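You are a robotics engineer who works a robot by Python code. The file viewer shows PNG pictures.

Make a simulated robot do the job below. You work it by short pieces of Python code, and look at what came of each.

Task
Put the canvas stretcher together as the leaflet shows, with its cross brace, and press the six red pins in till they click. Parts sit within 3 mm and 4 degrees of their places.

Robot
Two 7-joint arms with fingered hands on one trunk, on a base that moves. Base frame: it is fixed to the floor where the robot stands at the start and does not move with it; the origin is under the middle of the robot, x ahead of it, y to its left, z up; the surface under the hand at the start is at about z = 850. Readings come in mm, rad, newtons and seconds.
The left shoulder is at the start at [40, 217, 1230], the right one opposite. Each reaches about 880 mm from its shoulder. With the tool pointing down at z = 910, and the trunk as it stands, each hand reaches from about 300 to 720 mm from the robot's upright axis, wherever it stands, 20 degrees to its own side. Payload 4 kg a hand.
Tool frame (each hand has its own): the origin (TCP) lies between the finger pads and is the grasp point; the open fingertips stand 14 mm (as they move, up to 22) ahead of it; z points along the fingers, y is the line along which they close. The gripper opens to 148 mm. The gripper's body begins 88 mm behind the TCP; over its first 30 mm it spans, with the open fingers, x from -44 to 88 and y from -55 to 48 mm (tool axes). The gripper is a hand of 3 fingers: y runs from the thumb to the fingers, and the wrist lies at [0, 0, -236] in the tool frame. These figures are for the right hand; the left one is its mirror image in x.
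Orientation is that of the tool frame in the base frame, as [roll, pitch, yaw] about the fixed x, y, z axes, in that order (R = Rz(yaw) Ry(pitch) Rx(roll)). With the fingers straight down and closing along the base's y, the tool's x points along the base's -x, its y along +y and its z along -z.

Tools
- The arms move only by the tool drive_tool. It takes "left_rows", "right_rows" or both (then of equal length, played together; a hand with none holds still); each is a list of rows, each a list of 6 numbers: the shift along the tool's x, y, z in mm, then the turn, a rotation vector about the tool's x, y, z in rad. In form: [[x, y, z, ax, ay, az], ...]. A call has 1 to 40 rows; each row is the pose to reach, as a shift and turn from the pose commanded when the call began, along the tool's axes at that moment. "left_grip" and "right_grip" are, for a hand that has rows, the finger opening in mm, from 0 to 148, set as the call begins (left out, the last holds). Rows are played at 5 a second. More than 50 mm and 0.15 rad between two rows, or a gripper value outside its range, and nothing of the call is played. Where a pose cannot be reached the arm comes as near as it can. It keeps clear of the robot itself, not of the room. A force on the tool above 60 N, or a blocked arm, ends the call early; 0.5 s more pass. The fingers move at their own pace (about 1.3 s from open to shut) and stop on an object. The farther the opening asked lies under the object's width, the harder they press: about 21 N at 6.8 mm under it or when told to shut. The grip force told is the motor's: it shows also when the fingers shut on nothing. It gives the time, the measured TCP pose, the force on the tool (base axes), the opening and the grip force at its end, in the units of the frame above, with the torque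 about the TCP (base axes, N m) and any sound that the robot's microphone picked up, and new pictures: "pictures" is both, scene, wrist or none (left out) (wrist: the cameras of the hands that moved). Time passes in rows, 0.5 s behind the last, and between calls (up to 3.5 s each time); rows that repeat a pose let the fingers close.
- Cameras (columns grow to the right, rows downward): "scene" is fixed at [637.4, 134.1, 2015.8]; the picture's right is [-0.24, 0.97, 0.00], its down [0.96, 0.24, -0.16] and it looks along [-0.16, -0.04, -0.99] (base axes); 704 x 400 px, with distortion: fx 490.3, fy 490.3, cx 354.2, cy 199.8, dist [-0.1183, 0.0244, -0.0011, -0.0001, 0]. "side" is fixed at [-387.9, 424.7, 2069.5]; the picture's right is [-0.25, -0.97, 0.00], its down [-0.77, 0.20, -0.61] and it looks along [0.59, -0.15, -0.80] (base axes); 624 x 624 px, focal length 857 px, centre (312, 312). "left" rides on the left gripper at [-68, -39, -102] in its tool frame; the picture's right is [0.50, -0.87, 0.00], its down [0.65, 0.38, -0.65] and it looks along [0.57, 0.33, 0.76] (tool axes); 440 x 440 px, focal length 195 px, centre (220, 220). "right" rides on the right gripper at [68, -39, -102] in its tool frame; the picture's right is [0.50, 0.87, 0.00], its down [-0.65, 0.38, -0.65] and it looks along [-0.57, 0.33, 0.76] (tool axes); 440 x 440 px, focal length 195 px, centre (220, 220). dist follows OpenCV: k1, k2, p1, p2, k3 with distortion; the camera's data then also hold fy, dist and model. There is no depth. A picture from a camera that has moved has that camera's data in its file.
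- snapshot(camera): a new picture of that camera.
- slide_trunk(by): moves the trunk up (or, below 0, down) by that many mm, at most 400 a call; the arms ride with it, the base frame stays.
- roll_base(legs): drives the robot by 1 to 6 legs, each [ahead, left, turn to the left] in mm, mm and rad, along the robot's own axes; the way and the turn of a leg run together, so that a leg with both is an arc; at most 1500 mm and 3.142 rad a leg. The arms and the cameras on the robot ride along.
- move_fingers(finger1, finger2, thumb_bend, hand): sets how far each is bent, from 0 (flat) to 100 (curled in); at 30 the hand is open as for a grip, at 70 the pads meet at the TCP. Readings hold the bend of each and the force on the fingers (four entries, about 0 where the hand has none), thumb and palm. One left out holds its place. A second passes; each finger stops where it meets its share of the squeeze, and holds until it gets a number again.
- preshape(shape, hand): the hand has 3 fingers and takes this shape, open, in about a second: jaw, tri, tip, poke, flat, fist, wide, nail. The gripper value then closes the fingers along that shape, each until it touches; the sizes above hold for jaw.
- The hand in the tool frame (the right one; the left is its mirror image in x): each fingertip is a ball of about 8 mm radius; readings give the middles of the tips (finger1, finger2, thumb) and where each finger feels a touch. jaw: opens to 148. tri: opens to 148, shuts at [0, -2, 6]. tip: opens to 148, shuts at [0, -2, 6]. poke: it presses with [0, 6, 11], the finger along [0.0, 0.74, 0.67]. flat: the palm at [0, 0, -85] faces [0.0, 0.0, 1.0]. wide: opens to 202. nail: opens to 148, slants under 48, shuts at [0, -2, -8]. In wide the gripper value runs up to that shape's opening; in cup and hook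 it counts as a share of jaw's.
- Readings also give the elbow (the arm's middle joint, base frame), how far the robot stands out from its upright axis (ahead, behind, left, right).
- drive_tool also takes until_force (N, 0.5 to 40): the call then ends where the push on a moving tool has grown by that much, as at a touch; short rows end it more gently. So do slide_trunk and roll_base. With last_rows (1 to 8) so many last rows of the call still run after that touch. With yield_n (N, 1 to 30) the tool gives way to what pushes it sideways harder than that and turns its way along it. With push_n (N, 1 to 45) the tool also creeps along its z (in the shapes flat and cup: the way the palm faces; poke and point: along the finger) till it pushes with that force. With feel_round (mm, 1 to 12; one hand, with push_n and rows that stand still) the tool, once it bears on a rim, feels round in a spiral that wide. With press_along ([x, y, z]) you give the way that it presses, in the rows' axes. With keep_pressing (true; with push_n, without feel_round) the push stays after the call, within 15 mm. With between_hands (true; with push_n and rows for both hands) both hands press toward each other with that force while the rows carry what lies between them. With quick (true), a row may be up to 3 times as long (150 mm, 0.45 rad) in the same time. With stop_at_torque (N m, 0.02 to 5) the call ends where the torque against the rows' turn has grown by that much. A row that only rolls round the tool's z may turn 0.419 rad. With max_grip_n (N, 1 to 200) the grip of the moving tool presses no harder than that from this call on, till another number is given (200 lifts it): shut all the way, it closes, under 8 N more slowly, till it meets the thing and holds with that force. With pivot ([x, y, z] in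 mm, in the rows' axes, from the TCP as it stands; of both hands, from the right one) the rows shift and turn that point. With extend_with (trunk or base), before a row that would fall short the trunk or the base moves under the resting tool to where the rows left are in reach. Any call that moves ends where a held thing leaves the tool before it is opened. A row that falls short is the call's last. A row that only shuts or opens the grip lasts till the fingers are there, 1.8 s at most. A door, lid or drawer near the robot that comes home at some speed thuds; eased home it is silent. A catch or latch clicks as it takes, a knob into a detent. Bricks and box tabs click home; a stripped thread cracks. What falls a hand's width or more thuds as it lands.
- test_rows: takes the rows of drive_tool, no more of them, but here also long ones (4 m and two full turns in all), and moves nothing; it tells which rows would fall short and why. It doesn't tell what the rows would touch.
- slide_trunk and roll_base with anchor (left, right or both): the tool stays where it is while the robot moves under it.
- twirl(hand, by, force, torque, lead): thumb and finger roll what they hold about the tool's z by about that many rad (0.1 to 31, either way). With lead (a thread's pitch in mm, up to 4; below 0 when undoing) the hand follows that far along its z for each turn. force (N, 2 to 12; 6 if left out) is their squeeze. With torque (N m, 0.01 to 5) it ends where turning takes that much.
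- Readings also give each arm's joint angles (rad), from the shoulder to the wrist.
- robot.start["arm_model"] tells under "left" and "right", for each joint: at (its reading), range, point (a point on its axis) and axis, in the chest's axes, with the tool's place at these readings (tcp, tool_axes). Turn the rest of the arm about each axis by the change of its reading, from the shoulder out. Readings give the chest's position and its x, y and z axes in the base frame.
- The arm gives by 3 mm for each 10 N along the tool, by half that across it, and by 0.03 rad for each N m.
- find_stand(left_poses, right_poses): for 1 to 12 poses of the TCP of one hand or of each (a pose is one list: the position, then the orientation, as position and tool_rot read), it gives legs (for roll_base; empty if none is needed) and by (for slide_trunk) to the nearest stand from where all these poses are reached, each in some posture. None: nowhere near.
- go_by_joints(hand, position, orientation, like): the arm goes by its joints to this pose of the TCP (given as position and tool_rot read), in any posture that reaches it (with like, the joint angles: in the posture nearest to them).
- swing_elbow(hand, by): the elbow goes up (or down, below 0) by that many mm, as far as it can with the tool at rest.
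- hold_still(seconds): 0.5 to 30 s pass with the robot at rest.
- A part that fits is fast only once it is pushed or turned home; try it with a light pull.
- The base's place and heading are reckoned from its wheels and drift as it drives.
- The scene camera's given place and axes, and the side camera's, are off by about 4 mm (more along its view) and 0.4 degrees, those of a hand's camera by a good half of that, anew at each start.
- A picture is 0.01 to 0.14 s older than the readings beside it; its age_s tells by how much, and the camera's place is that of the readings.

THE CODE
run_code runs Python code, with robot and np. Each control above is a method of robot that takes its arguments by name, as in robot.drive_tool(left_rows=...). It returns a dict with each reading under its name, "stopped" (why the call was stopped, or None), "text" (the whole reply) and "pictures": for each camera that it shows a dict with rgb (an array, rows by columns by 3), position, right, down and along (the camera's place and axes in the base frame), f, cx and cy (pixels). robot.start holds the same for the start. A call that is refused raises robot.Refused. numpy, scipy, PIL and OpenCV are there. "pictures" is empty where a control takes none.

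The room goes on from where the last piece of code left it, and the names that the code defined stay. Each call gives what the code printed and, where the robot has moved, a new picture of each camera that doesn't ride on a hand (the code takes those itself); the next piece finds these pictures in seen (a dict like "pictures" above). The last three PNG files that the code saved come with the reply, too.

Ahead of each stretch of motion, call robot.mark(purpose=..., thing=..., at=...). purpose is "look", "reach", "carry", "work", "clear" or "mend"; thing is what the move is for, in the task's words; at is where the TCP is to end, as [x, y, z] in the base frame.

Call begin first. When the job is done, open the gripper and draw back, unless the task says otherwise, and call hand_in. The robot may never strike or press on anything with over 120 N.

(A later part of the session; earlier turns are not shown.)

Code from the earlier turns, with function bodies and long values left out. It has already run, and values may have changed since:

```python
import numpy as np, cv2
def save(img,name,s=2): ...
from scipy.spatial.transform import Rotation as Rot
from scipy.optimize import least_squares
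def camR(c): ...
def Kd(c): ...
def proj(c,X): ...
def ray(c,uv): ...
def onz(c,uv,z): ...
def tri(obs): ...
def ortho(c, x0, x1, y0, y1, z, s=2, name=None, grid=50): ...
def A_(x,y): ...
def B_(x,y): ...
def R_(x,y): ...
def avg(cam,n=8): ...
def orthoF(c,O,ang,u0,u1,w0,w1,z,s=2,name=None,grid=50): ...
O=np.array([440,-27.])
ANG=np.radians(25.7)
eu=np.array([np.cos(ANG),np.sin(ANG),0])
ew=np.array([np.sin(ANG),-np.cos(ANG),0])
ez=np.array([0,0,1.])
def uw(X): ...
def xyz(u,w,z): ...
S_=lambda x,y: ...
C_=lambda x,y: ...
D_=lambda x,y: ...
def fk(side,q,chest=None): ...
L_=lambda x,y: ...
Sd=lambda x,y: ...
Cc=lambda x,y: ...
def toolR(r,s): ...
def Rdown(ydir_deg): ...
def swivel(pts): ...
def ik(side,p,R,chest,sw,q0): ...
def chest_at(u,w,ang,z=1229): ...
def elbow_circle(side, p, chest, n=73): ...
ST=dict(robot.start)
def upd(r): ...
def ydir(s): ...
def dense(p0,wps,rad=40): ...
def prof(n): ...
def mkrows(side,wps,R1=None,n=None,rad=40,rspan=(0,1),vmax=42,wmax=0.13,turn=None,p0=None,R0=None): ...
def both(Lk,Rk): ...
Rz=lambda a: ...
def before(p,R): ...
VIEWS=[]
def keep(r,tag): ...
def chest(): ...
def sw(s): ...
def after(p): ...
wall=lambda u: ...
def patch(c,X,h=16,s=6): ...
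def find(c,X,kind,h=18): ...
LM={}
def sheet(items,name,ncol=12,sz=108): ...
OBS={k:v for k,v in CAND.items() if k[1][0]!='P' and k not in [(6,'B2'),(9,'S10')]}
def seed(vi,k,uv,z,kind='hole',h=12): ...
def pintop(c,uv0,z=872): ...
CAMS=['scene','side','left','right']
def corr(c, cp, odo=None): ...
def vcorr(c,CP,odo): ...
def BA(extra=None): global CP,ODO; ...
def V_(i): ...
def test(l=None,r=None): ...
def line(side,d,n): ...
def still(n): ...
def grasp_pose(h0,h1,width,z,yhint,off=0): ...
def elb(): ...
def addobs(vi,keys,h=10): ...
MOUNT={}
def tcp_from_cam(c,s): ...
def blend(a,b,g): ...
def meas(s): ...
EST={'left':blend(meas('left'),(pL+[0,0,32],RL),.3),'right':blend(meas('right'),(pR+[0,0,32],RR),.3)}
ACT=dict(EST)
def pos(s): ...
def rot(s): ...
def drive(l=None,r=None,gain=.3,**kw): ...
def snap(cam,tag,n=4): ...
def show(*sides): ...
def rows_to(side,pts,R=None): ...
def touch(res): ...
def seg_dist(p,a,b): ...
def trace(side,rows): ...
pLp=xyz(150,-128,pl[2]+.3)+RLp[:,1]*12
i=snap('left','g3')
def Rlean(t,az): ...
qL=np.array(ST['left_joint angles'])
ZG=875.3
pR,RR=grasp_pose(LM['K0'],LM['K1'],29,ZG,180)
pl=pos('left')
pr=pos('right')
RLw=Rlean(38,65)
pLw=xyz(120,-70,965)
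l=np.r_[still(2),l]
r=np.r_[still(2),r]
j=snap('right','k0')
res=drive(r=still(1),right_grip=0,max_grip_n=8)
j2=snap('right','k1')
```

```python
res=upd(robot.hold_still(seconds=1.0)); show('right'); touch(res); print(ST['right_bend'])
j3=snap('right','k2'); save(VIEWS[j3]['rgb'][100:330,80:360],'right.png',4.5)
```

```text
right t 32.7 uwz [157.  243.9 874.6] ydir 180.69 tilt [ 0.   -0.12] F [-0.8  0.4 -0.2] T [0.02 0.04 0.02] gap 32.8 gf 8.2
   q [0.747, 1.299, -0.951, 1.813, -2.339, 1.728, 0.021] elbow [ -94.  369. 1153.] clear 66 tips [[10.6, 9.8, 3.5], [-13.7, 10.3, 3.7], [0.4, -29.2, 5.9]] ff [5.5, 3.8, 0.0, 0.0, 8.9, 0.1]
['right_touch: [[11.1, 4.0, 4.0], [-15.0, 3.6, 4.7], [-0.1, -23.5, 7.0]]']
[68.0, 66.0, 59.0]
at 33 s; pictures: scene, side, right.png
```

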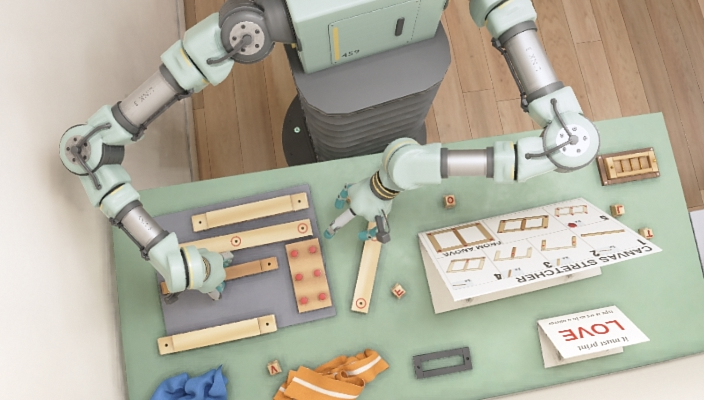

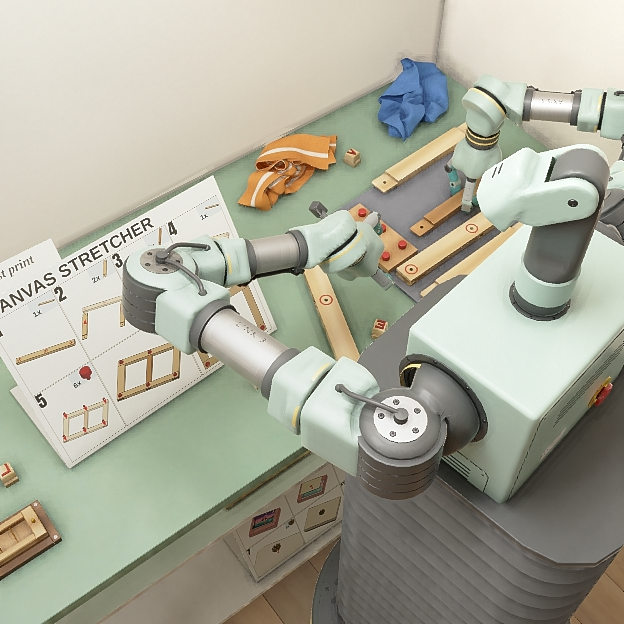

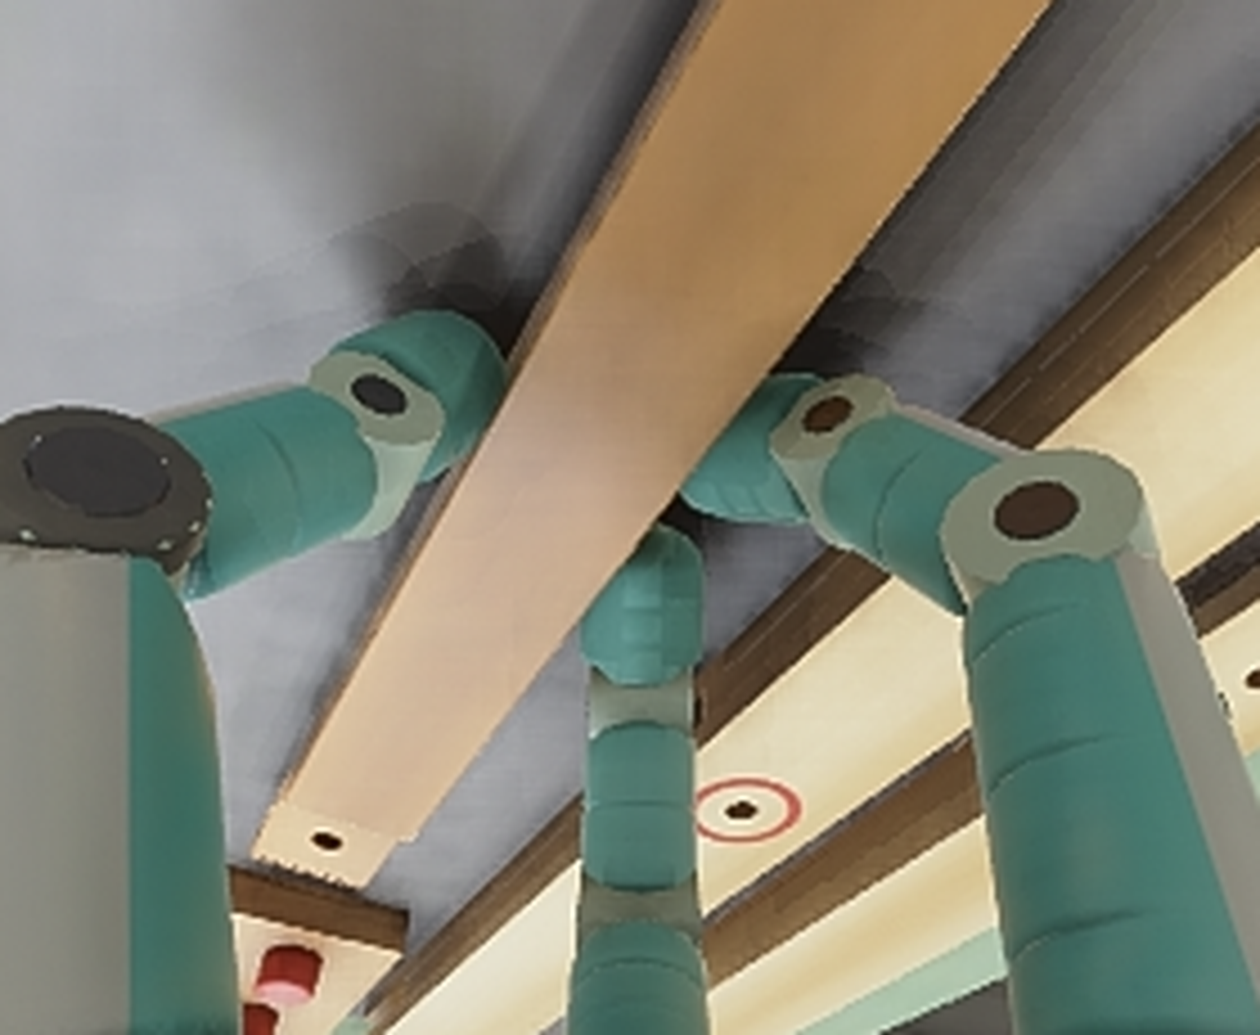

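```python
pr=pos('right'); p1=pr+28*ew
r=mkrows('right',[pr+[0,0,6],p1+[0,0,6],p1],rad=4,n=7)
robot.mark(purpose='carry',thing="cross brace, out of the first rail's place",at=p1.round().tolist())
res=drive(r=r); show('right')
pR,RR=grasp_pose(LM['S10'],LM['S11'],39,875.0,180); pR=pR-eu*(uw(pR)[0]-22.2); print(uw(pR))
pr=pos('right')
r=np.r_[still(2),mkrows('right',[pr+[0,0,42],pR+[0,0,42],pR+[0,0,22]],R1=RR,rad=[16,10],rspan=(.2,.8),vmax=36)]
if test(r=r):
    robot.mark(purpose='reach',thing='near side bar',at=pR.round().tolist())
    res=drive(r=r,right_grip=66); show('right')
    j=snap('right','s1'); save(VIEWS[j]['rgb'],'right.png',2.5)
```

```text
right meas-pred [-0.2  0.5  0.1] [0.11 0.06 0.11] 
   ["right joints allow a turn about the tool's z of: [3.491, -2.967]"]
right t 34.7 uwz [157.  272.1 874.7] ydir 180.73 tilt [ 0.   -0.16] F [ 0.3  0.4 -0.5] T [-0.02 -0.02  0.04] gap 32.6 gf 8.2
   q [0.731, 1.335, -0.942, 1.752, -2.292, 1.688, -0.051] elbow [-104.  373. 1165.] clear 62 tips [[9.1, 9.3, 3.6], [-12.9, 9.4, 3.4], [0.4, -29.2, 5.9]] ff [5.0, 3.0, 0.0, 0.0, 8.1, 0.1]
[ 22.2  145.57 875.  ]
every row is in reach
   right meas-pred [-2.3 -0.2 -1. ] [ 0.15 -0.13  0.05] 
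   ["right joints allow a turn about the tool's z of: [2.967, -3.665]"]
right t 38.3 uwz [ 21.5 145.5 896.7] ydir 180.29 tilt [ 0.06 -0.02] F [-0.1 -0.2  0.1] T [ 0.03 -0.02 -0.03] gap 66.4 gf 0.0
   q [0.613, 1.408, -0.969, 2.463, -2.477, 1.754, 0.585] elbow [-126.  382. 1174.] clear 52 tips [[34.7, 20.0, 6.2], [-34.3, 19.3, 5.9], [0.4, -41.0, 5.9]] ff [0.0, 0.0, 0.0, 0.0, 0.1, 0.1]
at 38 s; pictures: scene, side, right.png
```

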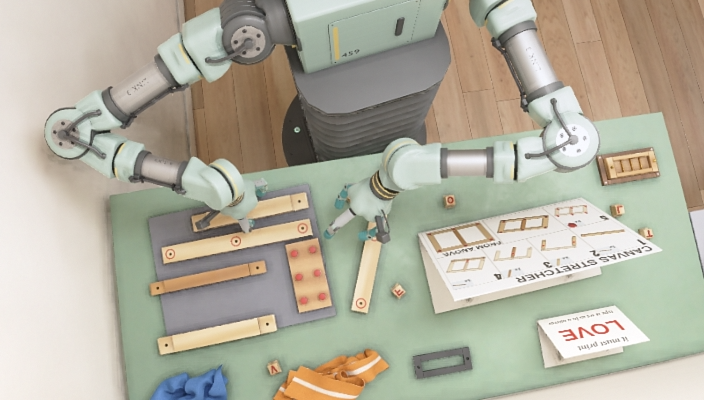

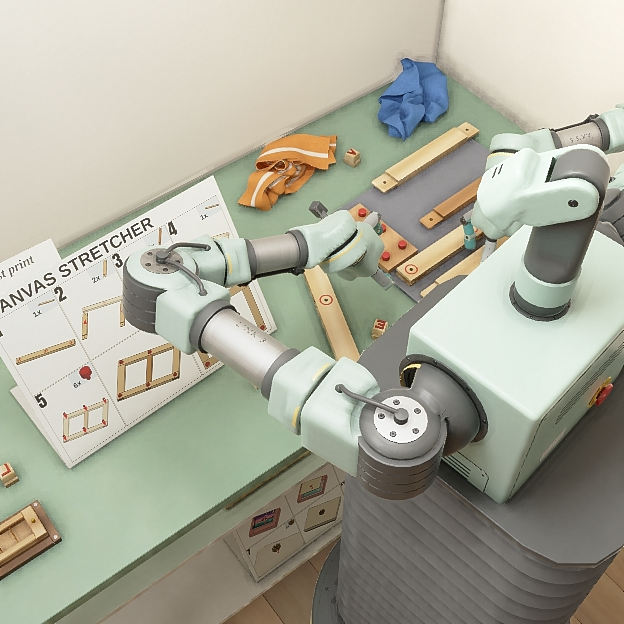

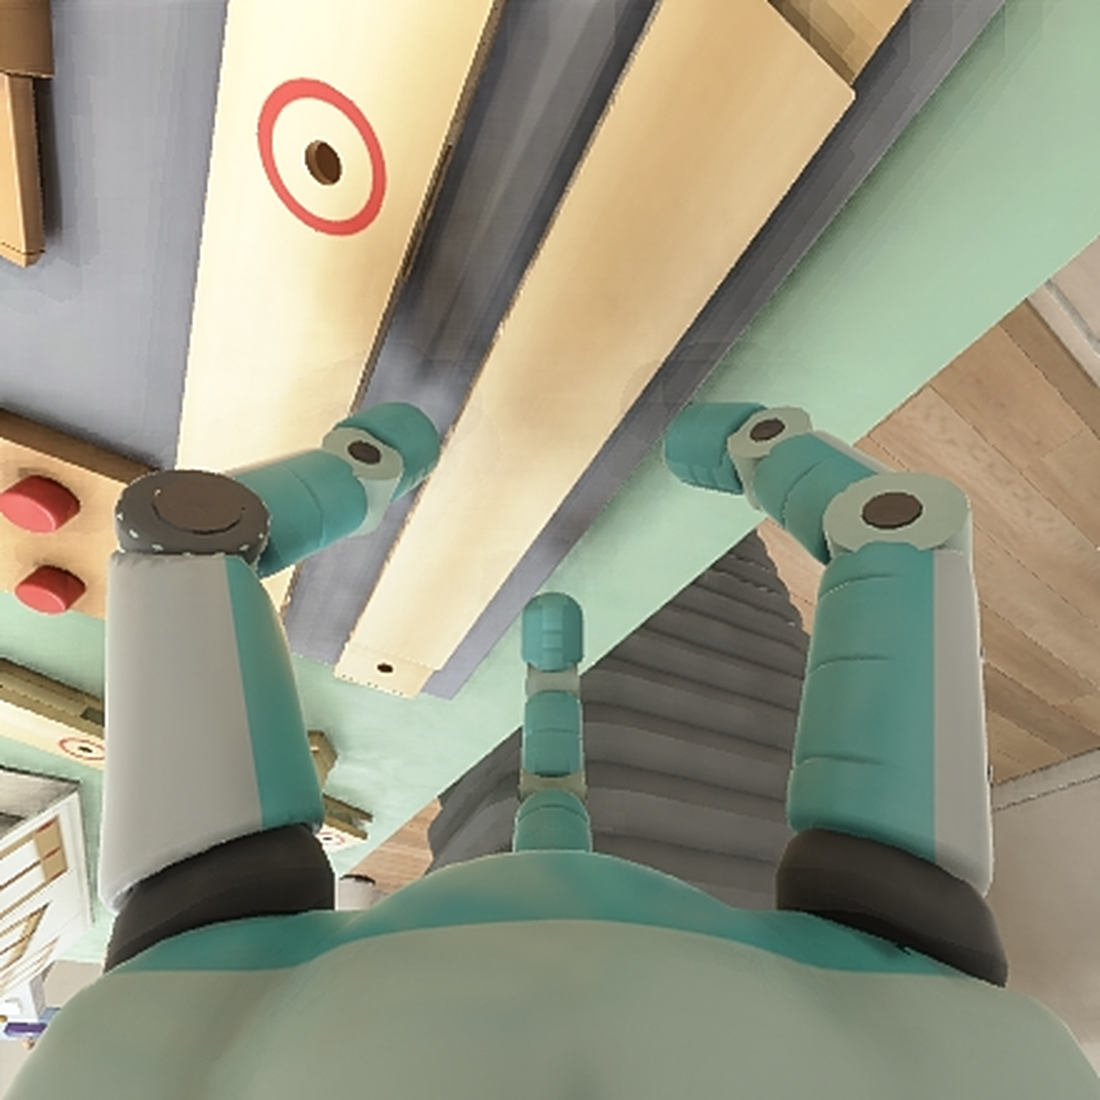

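```python
print([(i,c['cam'],c['tag']) for i,c in enumerate(VIEWS)][12:])
def camfromtool(c,tool,cp):
    s=c['cam']; p,R=tool; d=dict(c); d['position']=p+R@MOUNT[s][0]; Rc=R@MOUNT[s][1]; d['right'],d['down'],d['along']=Rc.T
    return corr(d,cp)
def vcorr(c,CP,odo,pert=None):
    old=c['cam'] in('scene','side') or c['tag'] in('start','m1'); cp=CP[CAMS.index(c['cam'])]
    if c['cam'] in MOUNT:
        p,R=c['tool']
        if pert is not None: p=p+pert[:3]; R=Rot.from_rotvec(pert[3:]).as_matrix()@R
        d=camfromtool(c,(p,R),cp); return corr(d,np.zeros(6),odo) if old else d
    return corr(c,cp,odo)
PERT={}
def V_(i): return vcorr(VIEWS[i],CP,ODO,PERT.get(i))
from scipy.sparse import lil_matrix
def BA(extra=None,groups=None,verbose=True):
    global CP,ODO
    keys=sorted({k for _,k in OBS}); byv={}
    for (vi,k),uv in OBS.items(): byv.setdefault(vi,[]).append((keys.index(k),uv))
    hv=[v for v in byv if VIEWS[v]['cam'] in MOUNT]; nL=27+3*len(keys)
    x0=np.r_[CP.ravel(),ODO,np.concatenate([LM[k] for k in keys]),np.concatenate([PERT.get(v,np.zeros(6)) for v in hv])]
    def f(x,rep=False):
        cp=x[:24].reshape(4,6); odo=x[24:27]; L=x[27:nL].reshape(-1,3); Ld=dict(zip(keys,L)); pv=dict(zip(hv,x[nL:].reshape(-1,6))); r=[]
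        for vi,lst in byv.items():
            e=proj(vcorr(VIEWS[vi],cp,odo,pv.get(vi)),L[[i for i,_ in lst]])-np.array([u for _,u in lst])
            sg=np.array([[0.4 if keys[i][0]=='P' else 0.17] for i,_ in lst])
            if rep: print(vi,VIEWS[vi]['cam'],'rms %.2f'%np.sqrt((e**2).mean()),{keys[i]:tuple(np.round(x_,1).tolist()) for (i,_),x_ in zip(lst,e) if abs(x_).max()>.55},(pv[vi][:3].round(1) if vi in pv else ''))
            r.append((e/sg).ravel())
        for i in range(4):
            sc=1 if i<2 else .6; r.append(cp[i,:3]/(sc*np.array([4,4,7] if i<2 else [4,4,4]))); r.append(cp[i,3:]/(sc*np.radians(.4)))
        for v in hv: r.append(pv[v]/np.array([.7,.7,.7,.0015,.0015,.0015]))
        r.append(odo/np.array([5,5,.01]))
        for g in groups:
            z=np.array([Ld[k][2] for k in g if k in Ld]); r.append((z-z.mean())/.1)
        if extra: r.append(extra(Ld,cp))
        return np.concatenate(r)
    s=least_squares(f,x0,loss='soft_l1',f_scale=2,x_scale='jac',max_nfev=25)
    if verbose: f(s.x,True)
    CP=s.x[:24].reshape(4,6); ODO=s.x[24:27]; PERT.update(zip(hv,s.x[nL:].reshape(-1,6)))
    sd=np.sqrt(np.diag(np.linalg.inv(s.jac.T@s.jac)))
    for i,k in enumerate(keys):
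        LM[k]=s.x[27+3*i:30+3*i]
        if verbose: print(k,uw(LM[k]).round(1),end='; ')
    print()
    for i in range(4): print(CAMS[i],CP[i,:3],np.degrees(CP[i,3:]),sd[6*i:6*i+3])
    print('odo',ODO[:2],np.degrees(ODO[2]))
GR=[['A0','A1','A2'],['B0','B1','B2'],['S10','S11','K0','K1','S20','S21'],['P%d'%i for i in range(6)]]
for k in [(13,'P3'),(13,'P5'),(13,'P4'),(13,'P2')]: OBS.pop(k,None)
it=addobs(14,['B0','B1'])+addobs(15,['S20','K0'])+addobs(20,['K0','A1'])+addobs(23,['A1','S10','P1','P0'])
sheet(it,'a.png'); BA(groups=GR)
orthoF(V_(23),O,ANG,-20,170,60,260,LM['A1'][2],s=6,name='b.png',grid=10)
```

```text
[(12, 'left', 'm3'), (13, 'right', 'm3'), (14, 'left', 'g1'), (15, 'right', 'g1'), (16, 'left', 'g2'), (17, 'right', 'g2'), (18, 'left', 'g3'), (19, 'right', 'g3'), (20, 'right', 'k0'), (21, 'right', 'k1'), (22, 'right', 'k2'), (23, 'right', 's1')]
14 B0 [-1.5  0. ]
14 B1 [-2.9  0. ]
15 S20 [0.3 1.7]
15 K0 [1.  1.2]
20 K0 [-0.5  1.4]
20 A1 [0.5 2.1]
23 A1 [-2.5 -2.8]
23 S10 [-1.2  0.7]
23 P1 [-4.  -0.4]
23 P0 [-3.7 -0.2]
2 left rms 0.03 {} [-0.1 -0.3  0.2]
3 right rms 0.05 {} [-0.   0.1 -0.3]
4 left rms 0.06 {} [-0.1 -0.3 -0.2]
6 scene rms 0.15 {} 
7 side rms 0.06 {} 
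8 left rms 0.02 {} [ 0.1 -0.2 -0.1]
5 right rms 0.08 {} [0.3 0.4 0.5]
9 right rms 0.13 {} [ 0.5 -0.4  0.3]
10 scene rms 0.04 {} 
11 side rms 0.02 {} 
1 side rms 0.02 {} 
12 left rms 0.05 {} [-0.4  0.4  0.1]
13 right rms 0.04 {} [-0.  -0.2  0.8]
14 left rms 0.01 {} [0.2 0.1 0.1]
15 right rms 0.04 {} [ 0.2  0.3 -0.4]
20 right rms 0.02 {} [ 0.1 -0.3 -0.3]
23 right rms 0.09 {} [-0.8  0.2 -0.7]
A0 [ 99.   29.  874.9]; A1 [ 97.2 187.9 874.9]; A2 [ 95.5 346.8 874.9]; B0 [  33.2 -295.4  867.2]; B1 [  40.2 -454.1  867.2]; B2 [  47.2 -612.8  867.2]; K0 [163.5 123.1 868.7]; K1 [165.5 364.5 868.7]; P0 [153.1  16.4 878.5]; P1 [153.2  59.4 878.5]; P2 [207.9  15.8 878.5]; P3 [208.2  58.9 878.5]; P4 [262.7  15.3 878.5]; P5 [263.3  58.3 878.5]; S10 [ 33.9  24.9 868.7]; S11 [ 34.5 266.1 868.8]; S20 [272.7 109.3 868.7]; S21 [275.  350.7 868.7]; 
scene [ 1.52 -2.53  2.44] [ 0.18  0.21 -0.08] [2.3  3.57 2.16]
side [ 0.52 -0.09 -4.03] [-0.05  0.11 -0.08] [2.54 2.42 2.49]
left [ 0.62 -0.18 -1.48] [-0.18 -0.02  0.14] [1.05 1.37 1.4 ]
right [ 0.5  -1.91  0.06] [ 0.2   0.02 -0.05] [0.76 1.31 1.35]
odo [ 0.76 -0.64] -0.12777805792515795
at 38 s; pictures: a.png, b.png
```

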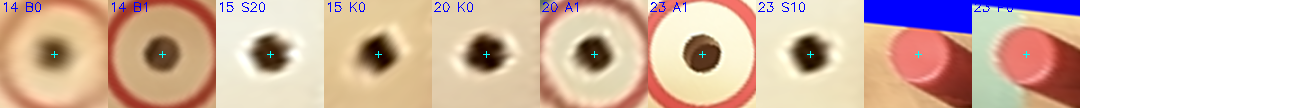

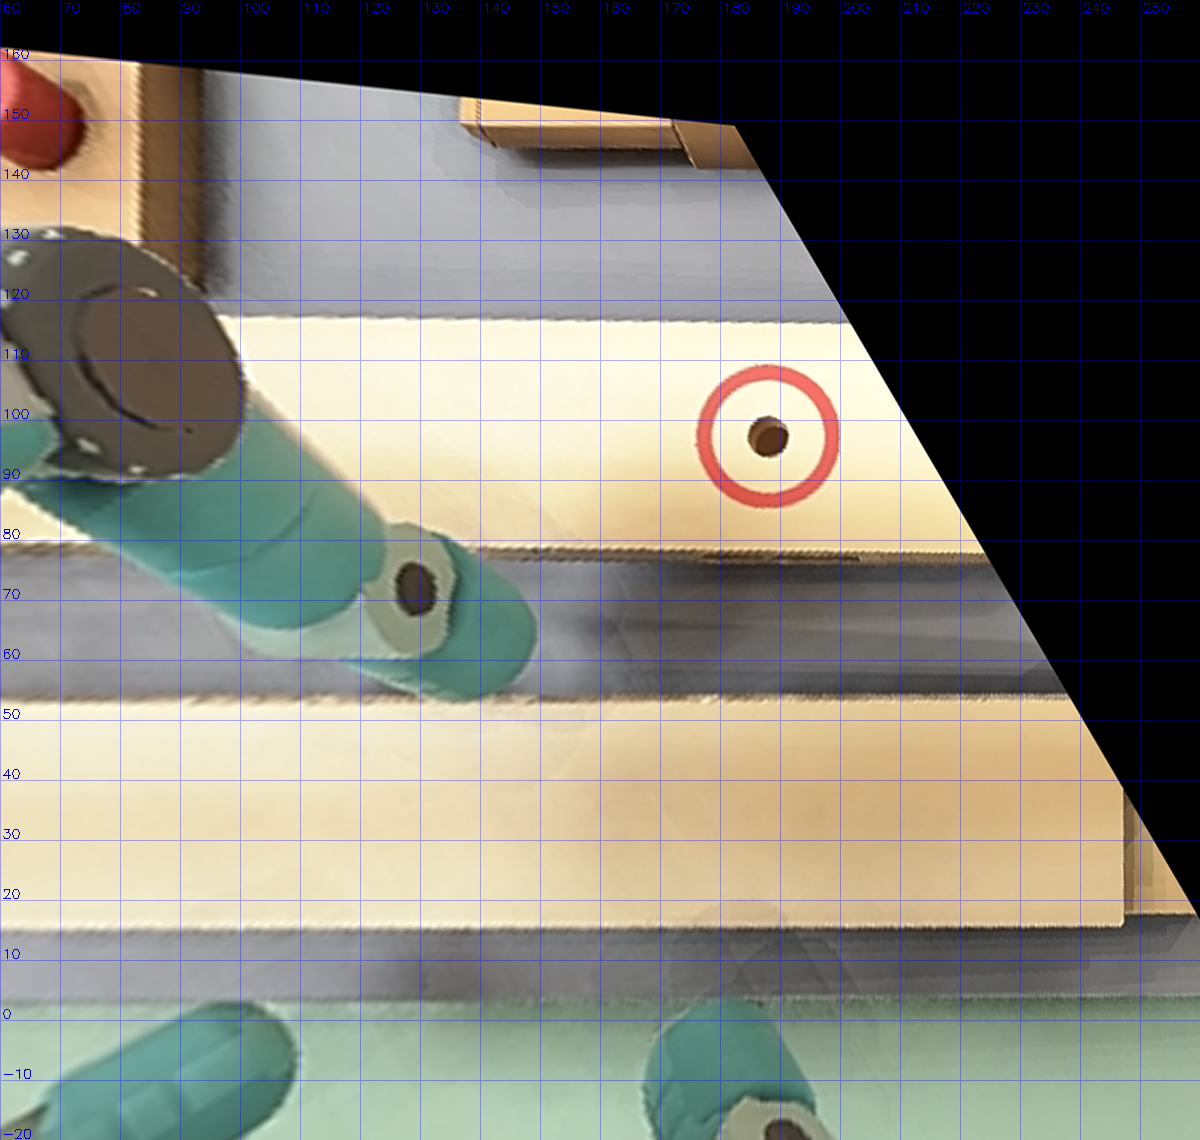

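```python
EX=lambda Ld,cp:np.array([(Ld['A1'][2]-877.1)/.4])
BA(extra=EX,groups=GR,verbose=False); print({k:uw(v).round(1).tolist() for k,v in LM.items()})
def adopt(side,vi,g=1.0):
    p,R=EST[side]; d=PERT[vi]; EST[side]=(p+g*d[:3],Rot.from_rotvec(g*d[3:]).as_matrix()@R); ACT[side]=EST[side]
adopt('right',23)
pR,RR=grasp_pose(LM['S10'],LM['S11'],39,875.6,180); pR=pR-eu*(uw(pR)[0]-22.5)
r=mkrows('right',[pR+[0,0,16],pR],R1=RR,rad=3,n=6)
res=drive(r=r); show('right'); touch(res)
res=upd(robot.move_fingers(finger1=57,finger2=57,thumb_bend=62,hand='right')); show('right'); touch(res); print(ST['right_bend'])
j=snap('right','s2'); save(VIEWS[j]['rgb'][100:330,80:360],'right.png',4.5)
```

```text
scene [ 1.69 -2.84  0.7 ] [ 0.18  0.2  -0.08] [2.31 3.6  1.65]
side [ 0.44 -0.84 -5.13] [-0.03  0.11 -0.08] [2.54 2.35 2.35]
left [ 0.67  1.08 -2.8 ] [-0.19 -0.01  0.14] [1.05 0.9  0.93]
right [ 0.46 -0.58 -1.38] [ 0.19  0.02 -0.05] [0.76 0.71 0.67]
odo [ 0.78 -0.6 ] -0.12719540769758483
{'A0': [99.0, 29.0, 877.0], 'A1': [97.2, 187.9, 877.0], 'A2': [95.6, 346.7, 877.0], 'B0': [33.2, -295.4, 869.2], 'B1': [40.2, -454.0, 869.2], 'B2': [47.2, -612.6, 869.2], 'S10': [34.0, 24.9, 870.8], 'S11': [34.6, 266.0, 870.8], 'K0': [163.5, 123.1, 870.8], 'K1': [165.5, 364.4, 870.8], 'S20': [272.7, 109.2, 870.8], 'S21': [275.0, 350.6, 870.8], 'P0': [153.1, 16.4, 880.5], 'P1': [153.2, 59.4, 880.6], 'P2': [207.9, 15.7, 880.6], 'P3': [208.2, 58.9, 880.6], 'P4': [262.7, 15.2, 880.6], 'P5': [263.3, 58.3, 880.6]}
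   right meas-pred [1.2 1.2 0.6] [ 0.16 -0.16  0.16] 
   ["right joints allow a turn about the tool's z of: [2.793, -3.665]"]
right t 39.9 uwz [ 22.9 145.8 875.8] ydir 180.19 tilt [ 0.06 -0.02] F [-0.2  0.7 -1.1] T [0.01 0.04 0.01] gap 66.4 gf 0.1
   q [0.572, 1.391, -0.991, 2.424, -2.51, 1.707, 0.592] elbow [-128.  376. 1168.] clear 58 tips [[34.7, 20.0, 6.2], [-34.3, 19.3, 5.9], [0.4, -41.0, 5.9]] ff [0.0, 0.0, 0.0, 0.0, 0.0, 0.0]
[]
right t 41.5 uwz [ 22.9 145.8 875.8] ydir 180.19 tilt [ 0.06 -0.02] F [-0.4 -0.4  0.9] T [ 0.    0.01 -0.02] gap 42.8 gf 7.4
   q [0.574, 1.391, -0.991, 2.426, -2.51, 1.707, 0.592] elbow [-128.  376. 1168.] clear 58 tips [[30.4, 18.0, 6.7], [-29.9, 18.0, 6.8], [0.0, -31.2, 7.4]] ff [3.5, 3.7, 0.1, 0.0, 7.9, 0.0]
['right_touch: [[30.2, 12.3, 6.3], [-30.4, 11.4, 6.5], [-0.1, -26.3, 7.3]]']
[55.0, 55.0, 59.0]
at 41 s; pictures: scene, side, right.png
```

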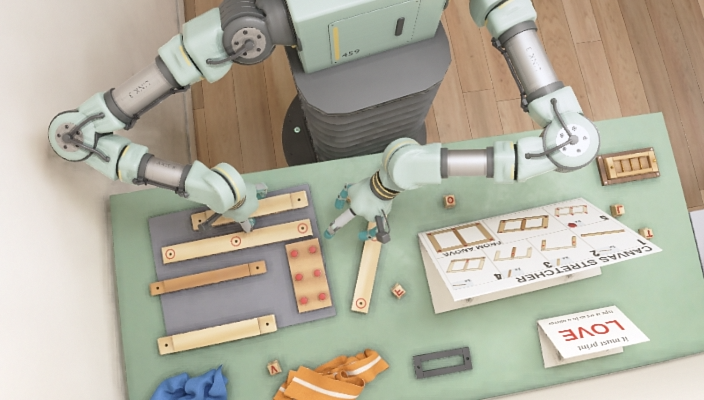

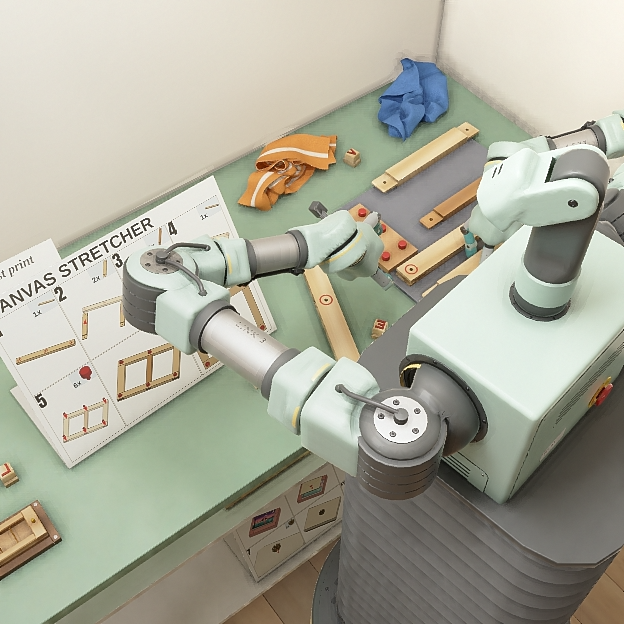

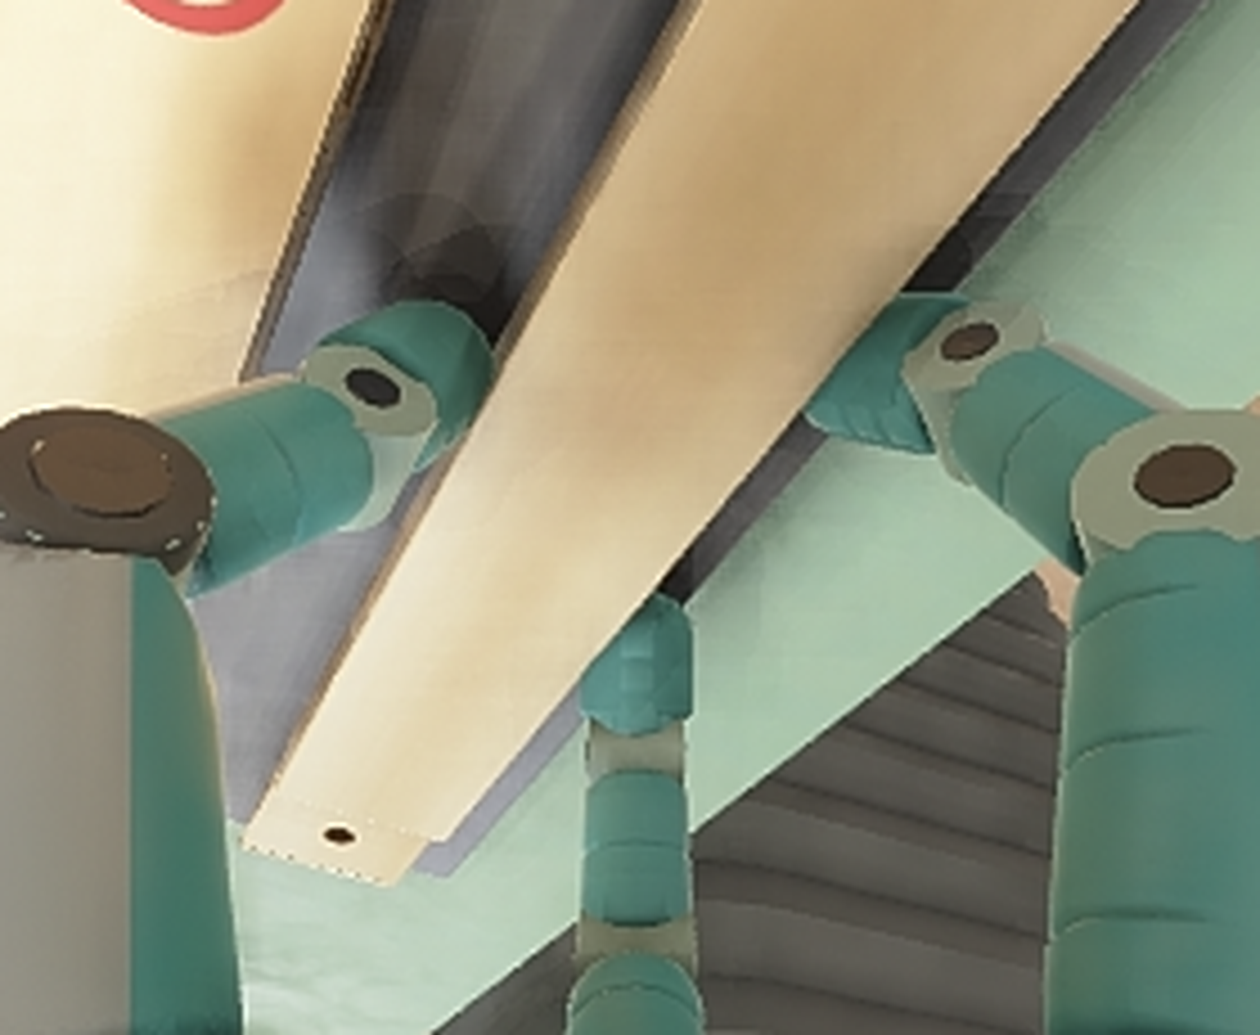

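```python
def predclear(p,R,sws=(-15,0,10,20)):
    out=[]
    for s_ in sws:
        q,e,pts=ik('right',p,R,chest(),s_,np.array(ST['right_joint angles'])); E=uw(pts[3]); out.append((round(swivel(pts)),round(wall(E[0])-68-E[1]),round(e,1)))
    return out
print(sw('right'),predclear(pos('right'),rot('right')))
p1=xyz(12-7.2,270,875.6); print(predclear(p1,Rdown(180)), predclear(xyz(-14,268,875),Rdown(180)),predclear(xyz(-7,343,890),Rdown(150)))
pr=pos('right')
r=mkrows('right',[pr+[0,0,8],p1+[0,0,8],p1],R1=Rdown(180.4),rad=6,vmax=26)
if test(r=r):
    robot.mark(purpose='carry',thing="near side bar, out of the first rail's place",at=p1.round().tolist())
    res=drive(r=r); show('right'); touch(res); print(sw('right'))
    j=snap('right','s3'); save(VIEWS[j]['rgb'],'right.png',2.5)
```

```text
7.043415620247109 [(-15, 76, np.float64(0.0)), (0, 57, np.float64(0.0)), (10, 54, np.float64(0.0)), (20, 59, np.float64(0.0))]
[(-2, 40, np.float64(3.9)), (1, 36, np.float64(0.4)), (10, 30, np.float64(0.0)), (20, 28, np.float64(0.0))] [(-13, 59, np.float64(1.8)), (0, 39, np.float64(0.0)), (10, 30, np.float64(0.0)), (20, 27, np.float64(0.0))] [(-15, 55, np.float64(0.0)), (0, 36, np.float64(0.0)), (10, 29, np.float64(0.0)), (20, 27, np.float64(0.0))]
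every row is in reach
   right meas-pred [1.3 0.3 0.7] [ 0.18 -0.04 -0.06] 
   ["right joints allow a turn about the tool's z of: [2.618, -4.887]"]
right t 43.3 uwz [  5.2 270.1 875.8] ydir 180.38 tilt [ 0.03 -0.04] F [-0.2 -0.2  0.1] T [-0.02 -0.01  0.01] gap 42.8 gf 7.9
   q [0.461, 1.745, -1.079, 2.222, -2.155, 1.159, 0.384] elbow [-190.  396. 1275.] clear 35 tips [[30.4, 18.0, 6.7], [-29.9, 18.0, 6.8], [0.0, -30.4, 7.1]] ff [3.9, 4.1, 0.1, 0.0, 7.8, 0.1]
['right_touch: [[29.7, 11.8, 7.2], [-30.3, 11.7, 7.0], [0.0, -26.2, 7.4]]']
30.49255967558206
at 43 s; pictures: scene, side, right.png
```

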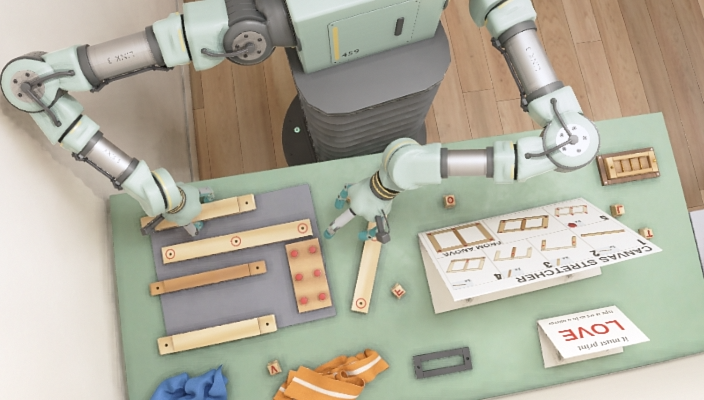

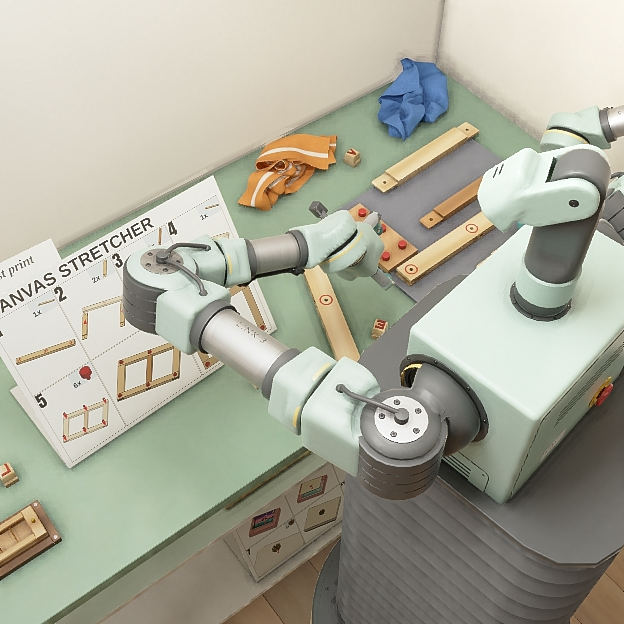

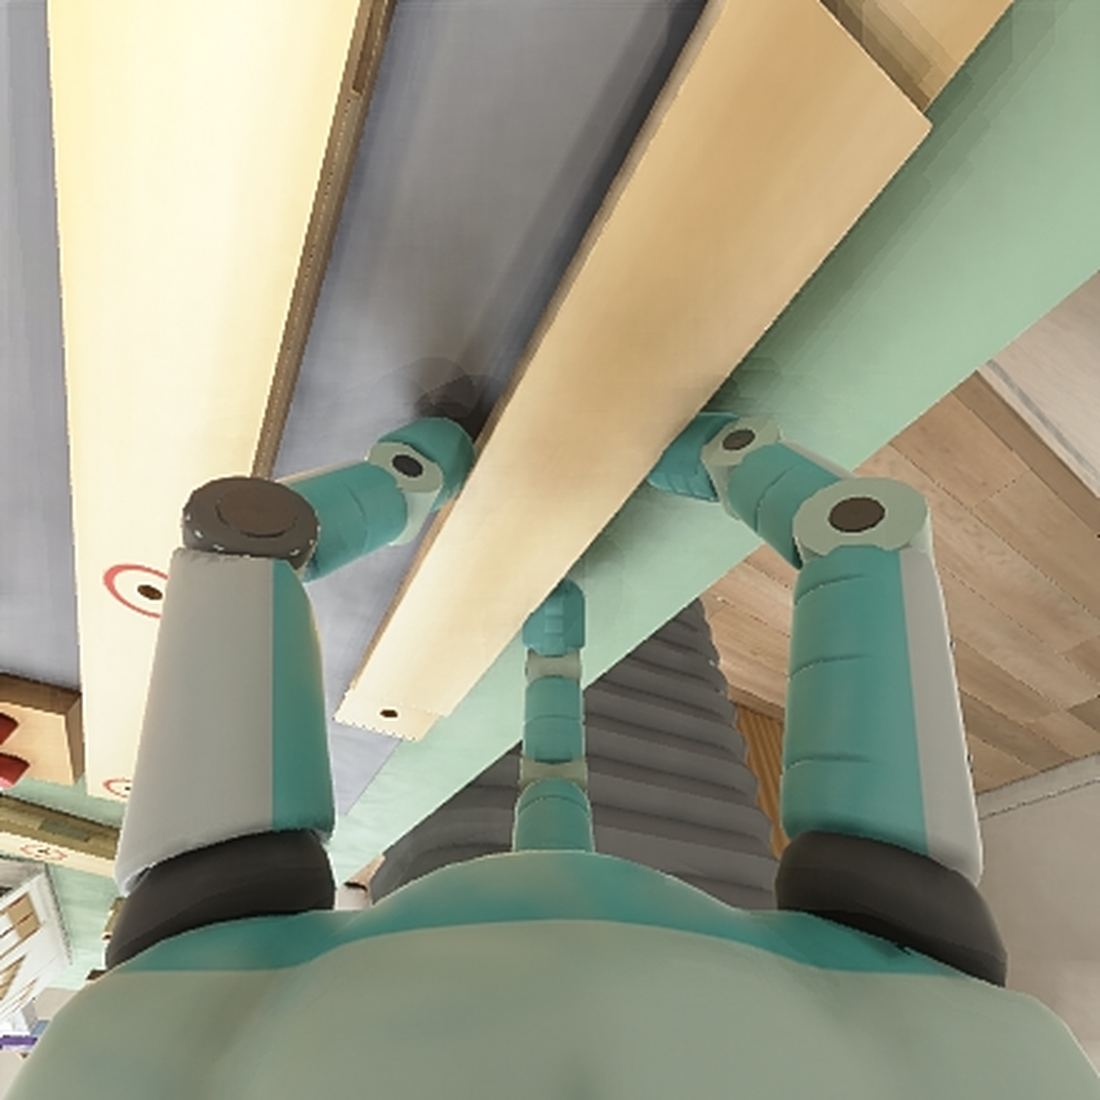

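```python
pR,RR=grasp_pose(LM['A0'],LM['A2'],38.4,875.6,180,off=-52); print(uw(pR))
pr=pos('right')
r=np.r_[still(2),mkrows('right',[pr+[0,0,42],pR+[0,0,42],pR],R1=RR,rad=[16,14],rspan=(.2,.8),vmax=32)]
if test(r=r):
    robot.mark(purpose='reach',thing='first rail',at=pR.round().tolist())
    res=drive(r=r,right_grip=70,max_grip_n=11); show('right'); print(sw('right'))
    j=snap('right','a0')
    res=upd(robot.move_fingers(finger1=57,finger2=57,thumb_bend=64,hand='right')); show('right'); touch(res); print(ST['right_bend'])
    j=snap('right','a1'); save(VIEWS[j]['rgb'],'right.png',2.5)
```

```text
[ 88.79 135.74 875.6 ]
every row is in reach
   right meas-pred [-0.9  1.4  1.3] [0.08 0.1  0.11] 
   ["right joints allow a turn about the tool's z of: [2.967, -3.665]"]
right t 46.9 uwz [ 88.5 136.2 876. ] ydir 179.41 tilt [-0.02 -0.04] F [-0.1 -0.6 -0.3] T [ 0.01  0.   -0.03] gap 69.2 gf 0.0
   q [0.649, 1.229, -0.904, 2.232, -2.534, 1.899, 0.407] elbow [ -91.  355. 1127.] clear 81 tips [[36.9, 21.6, 6.5], [-38.2, 20.9, 7.4], [0.8, -42.5, 6.7]] ff [0.0, 0.0, 0.0, 0.0, 0.0, 0.1]
-4.460844853912275
right t 48.2 uwz [ 88.5 136.2 876. ] ydir 179.41 tilt [-0.02 -0.04] F [-0.3  0.9  0.4] T [-0.01  0.02  0.01] gap 42.1 gf 8.2
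   q [0.649, 1.229, -0.904, 2.234, -2.534, 1.897, 0.407] elbow [ -91.  356. 1128.] clear 80 tips [[28.9, 17.9, 6.5], [-30.0, 18.3, 6.1], [-0.1, -31.7, 9.6]] ff [4.0, 4.4, 0.0, 0.0, 8.0, 0.1]
['right_touch: [[29.0, 12.1, 6.1], [-30.6, 11.4, 6.4], [-0.3, -26.1, 9.1]]']
[56.0, 56.0, 60.0]
at 48 s; pictures: scene, side, right.png
```

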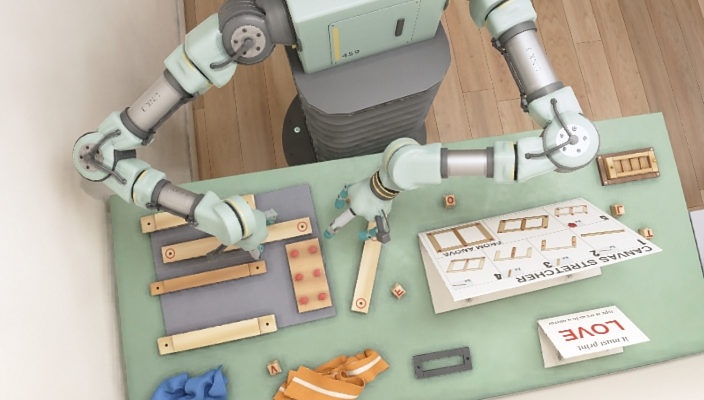

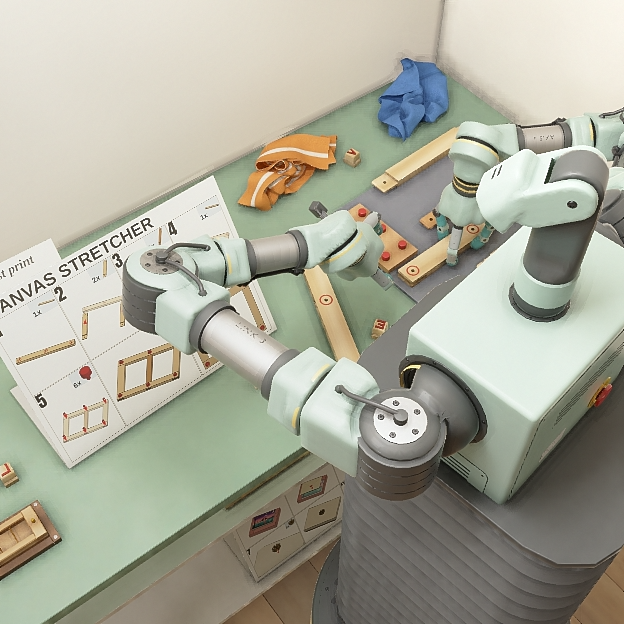

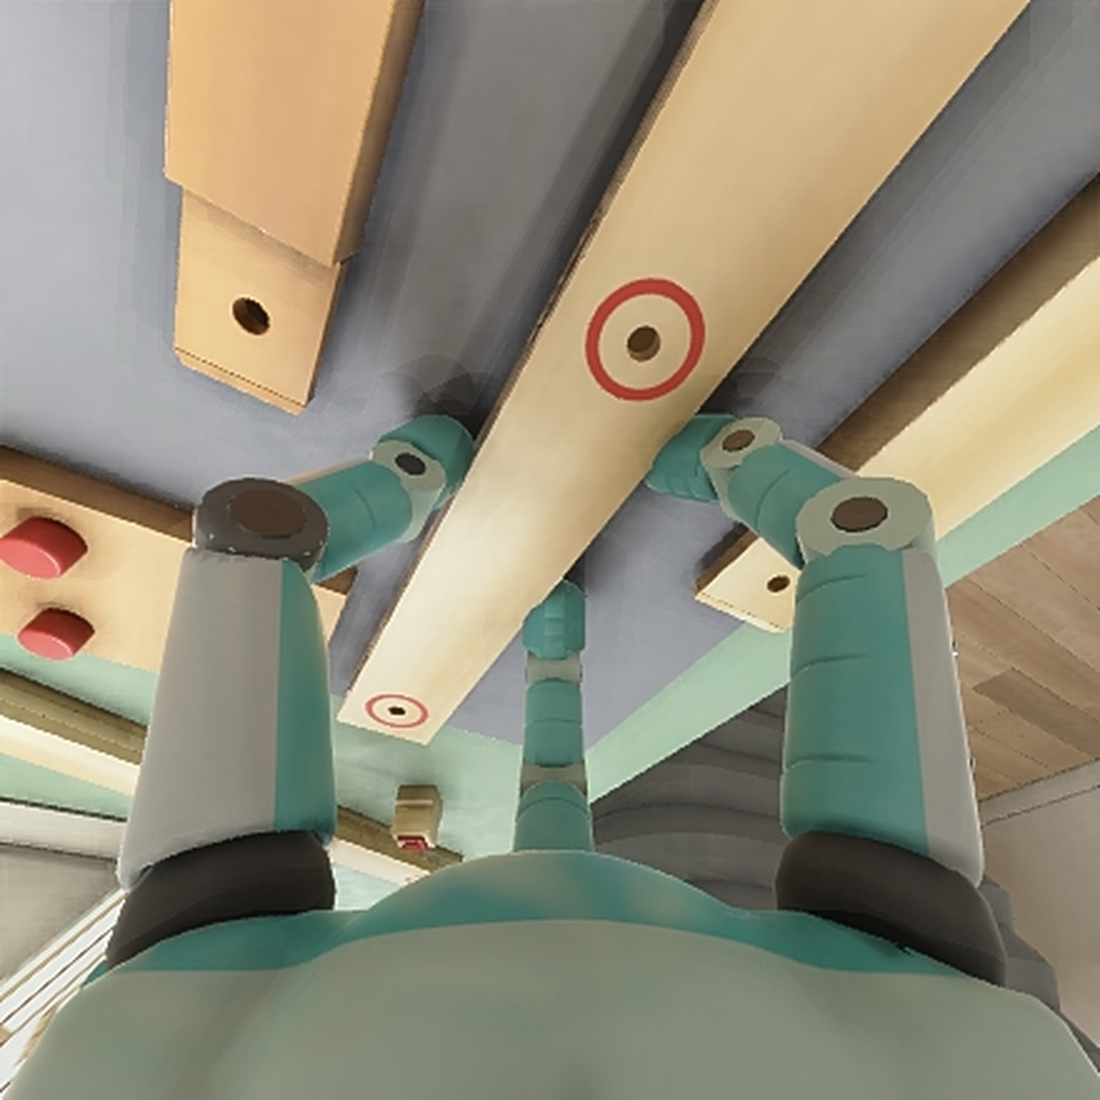

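```python
ZTOP=877.0; ZTEN=870.8
def hole(vi,guess,z,h=10):
    c=V_(vi); g=np.array(guess,float); X=onz(c,g,z) if len(g)==2 else np.r_[g[:2],z]
    f=find(c,X,'hole',h); return None if f is None else onz(c,f[0],z)
h0=hole(j,R_(396,711),ZTOP); h1=hole(j,R_(642,343),ZTOP); print(uw(h0),uw(h1),np.linalg.norm(h1-h0))
d=(h1-h0)/np.linalg.norm(h1-h0); FA=np.radians(0.5)
fu=np.cos(FA)*eu-np.sin(FA)*ew; fw=np.cross(fu,ez)
ang=np.arctan2(np.cross(d,fu)[2],d@fu); M=Rz(ang); cen=xyz(153.7,102.5,ZTOP)
p1=cen+M@(pos('right')-h1); R1=M@rot('right'); print(uw(p1),np.degrees(ang))
pr=pos('right')
r=mkrows('right',[pr+[0,0,38],p1+[0,0,38],p1+[0,0,10]],R1=R1,rad=8,rspan=(.3,.8),wmax=.125)
print(len(r)); 
if test(r=r):
    robot.mark(purpose='carry',thing='first rail',at=p1.round().tolist())
    res=drive(r=r); show('right'); touch(res)
    j=snap('right','a2'); save(VIEWS[j]['rgb'],'right.png',2.5)
```

```text
[ 96.29  30.82 877.  ] [ 95.53 187.38 877.  ] 156.56090166155053
[102.58 110.21 875.99] 90.77745394943257
32
every row is in reach
   right meas-pred [ 0.3 -0.2 -0.4] [ 0.05 -0.2  -0.06] 
   ["right joints allow a turn about the tool's z of: [4.363, -2.094]"]
right t 55.0 uwz [102.7 110.2 885.9] ydir 270.17 tilt [0.02 0.03] F [ 0.4 -0.6 -0.7] T [ 0.01 -0.07 -0.02] gap 42.0 gf 8.3
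   q [0.955, 1.182, -1.216, 2.222, -2.477, 1.852, -1.052] elbow [ -54.  346. 1143.] clear 91 tips [[29.7, 17.0, 6.0], [-29.4, 16.9, 6.4], [0.2, -33.0, 9.1]] ff [3.8, 4.5, 0.1, 0.1, 8.4, 0.1]
['right_touch: [[28.9, 10.9, 5.1], [-29.0, 11.6, 6.2], [-0.1, -26.7, 8.6]]']
at 55 s; pictures: scene, side, right.png
```

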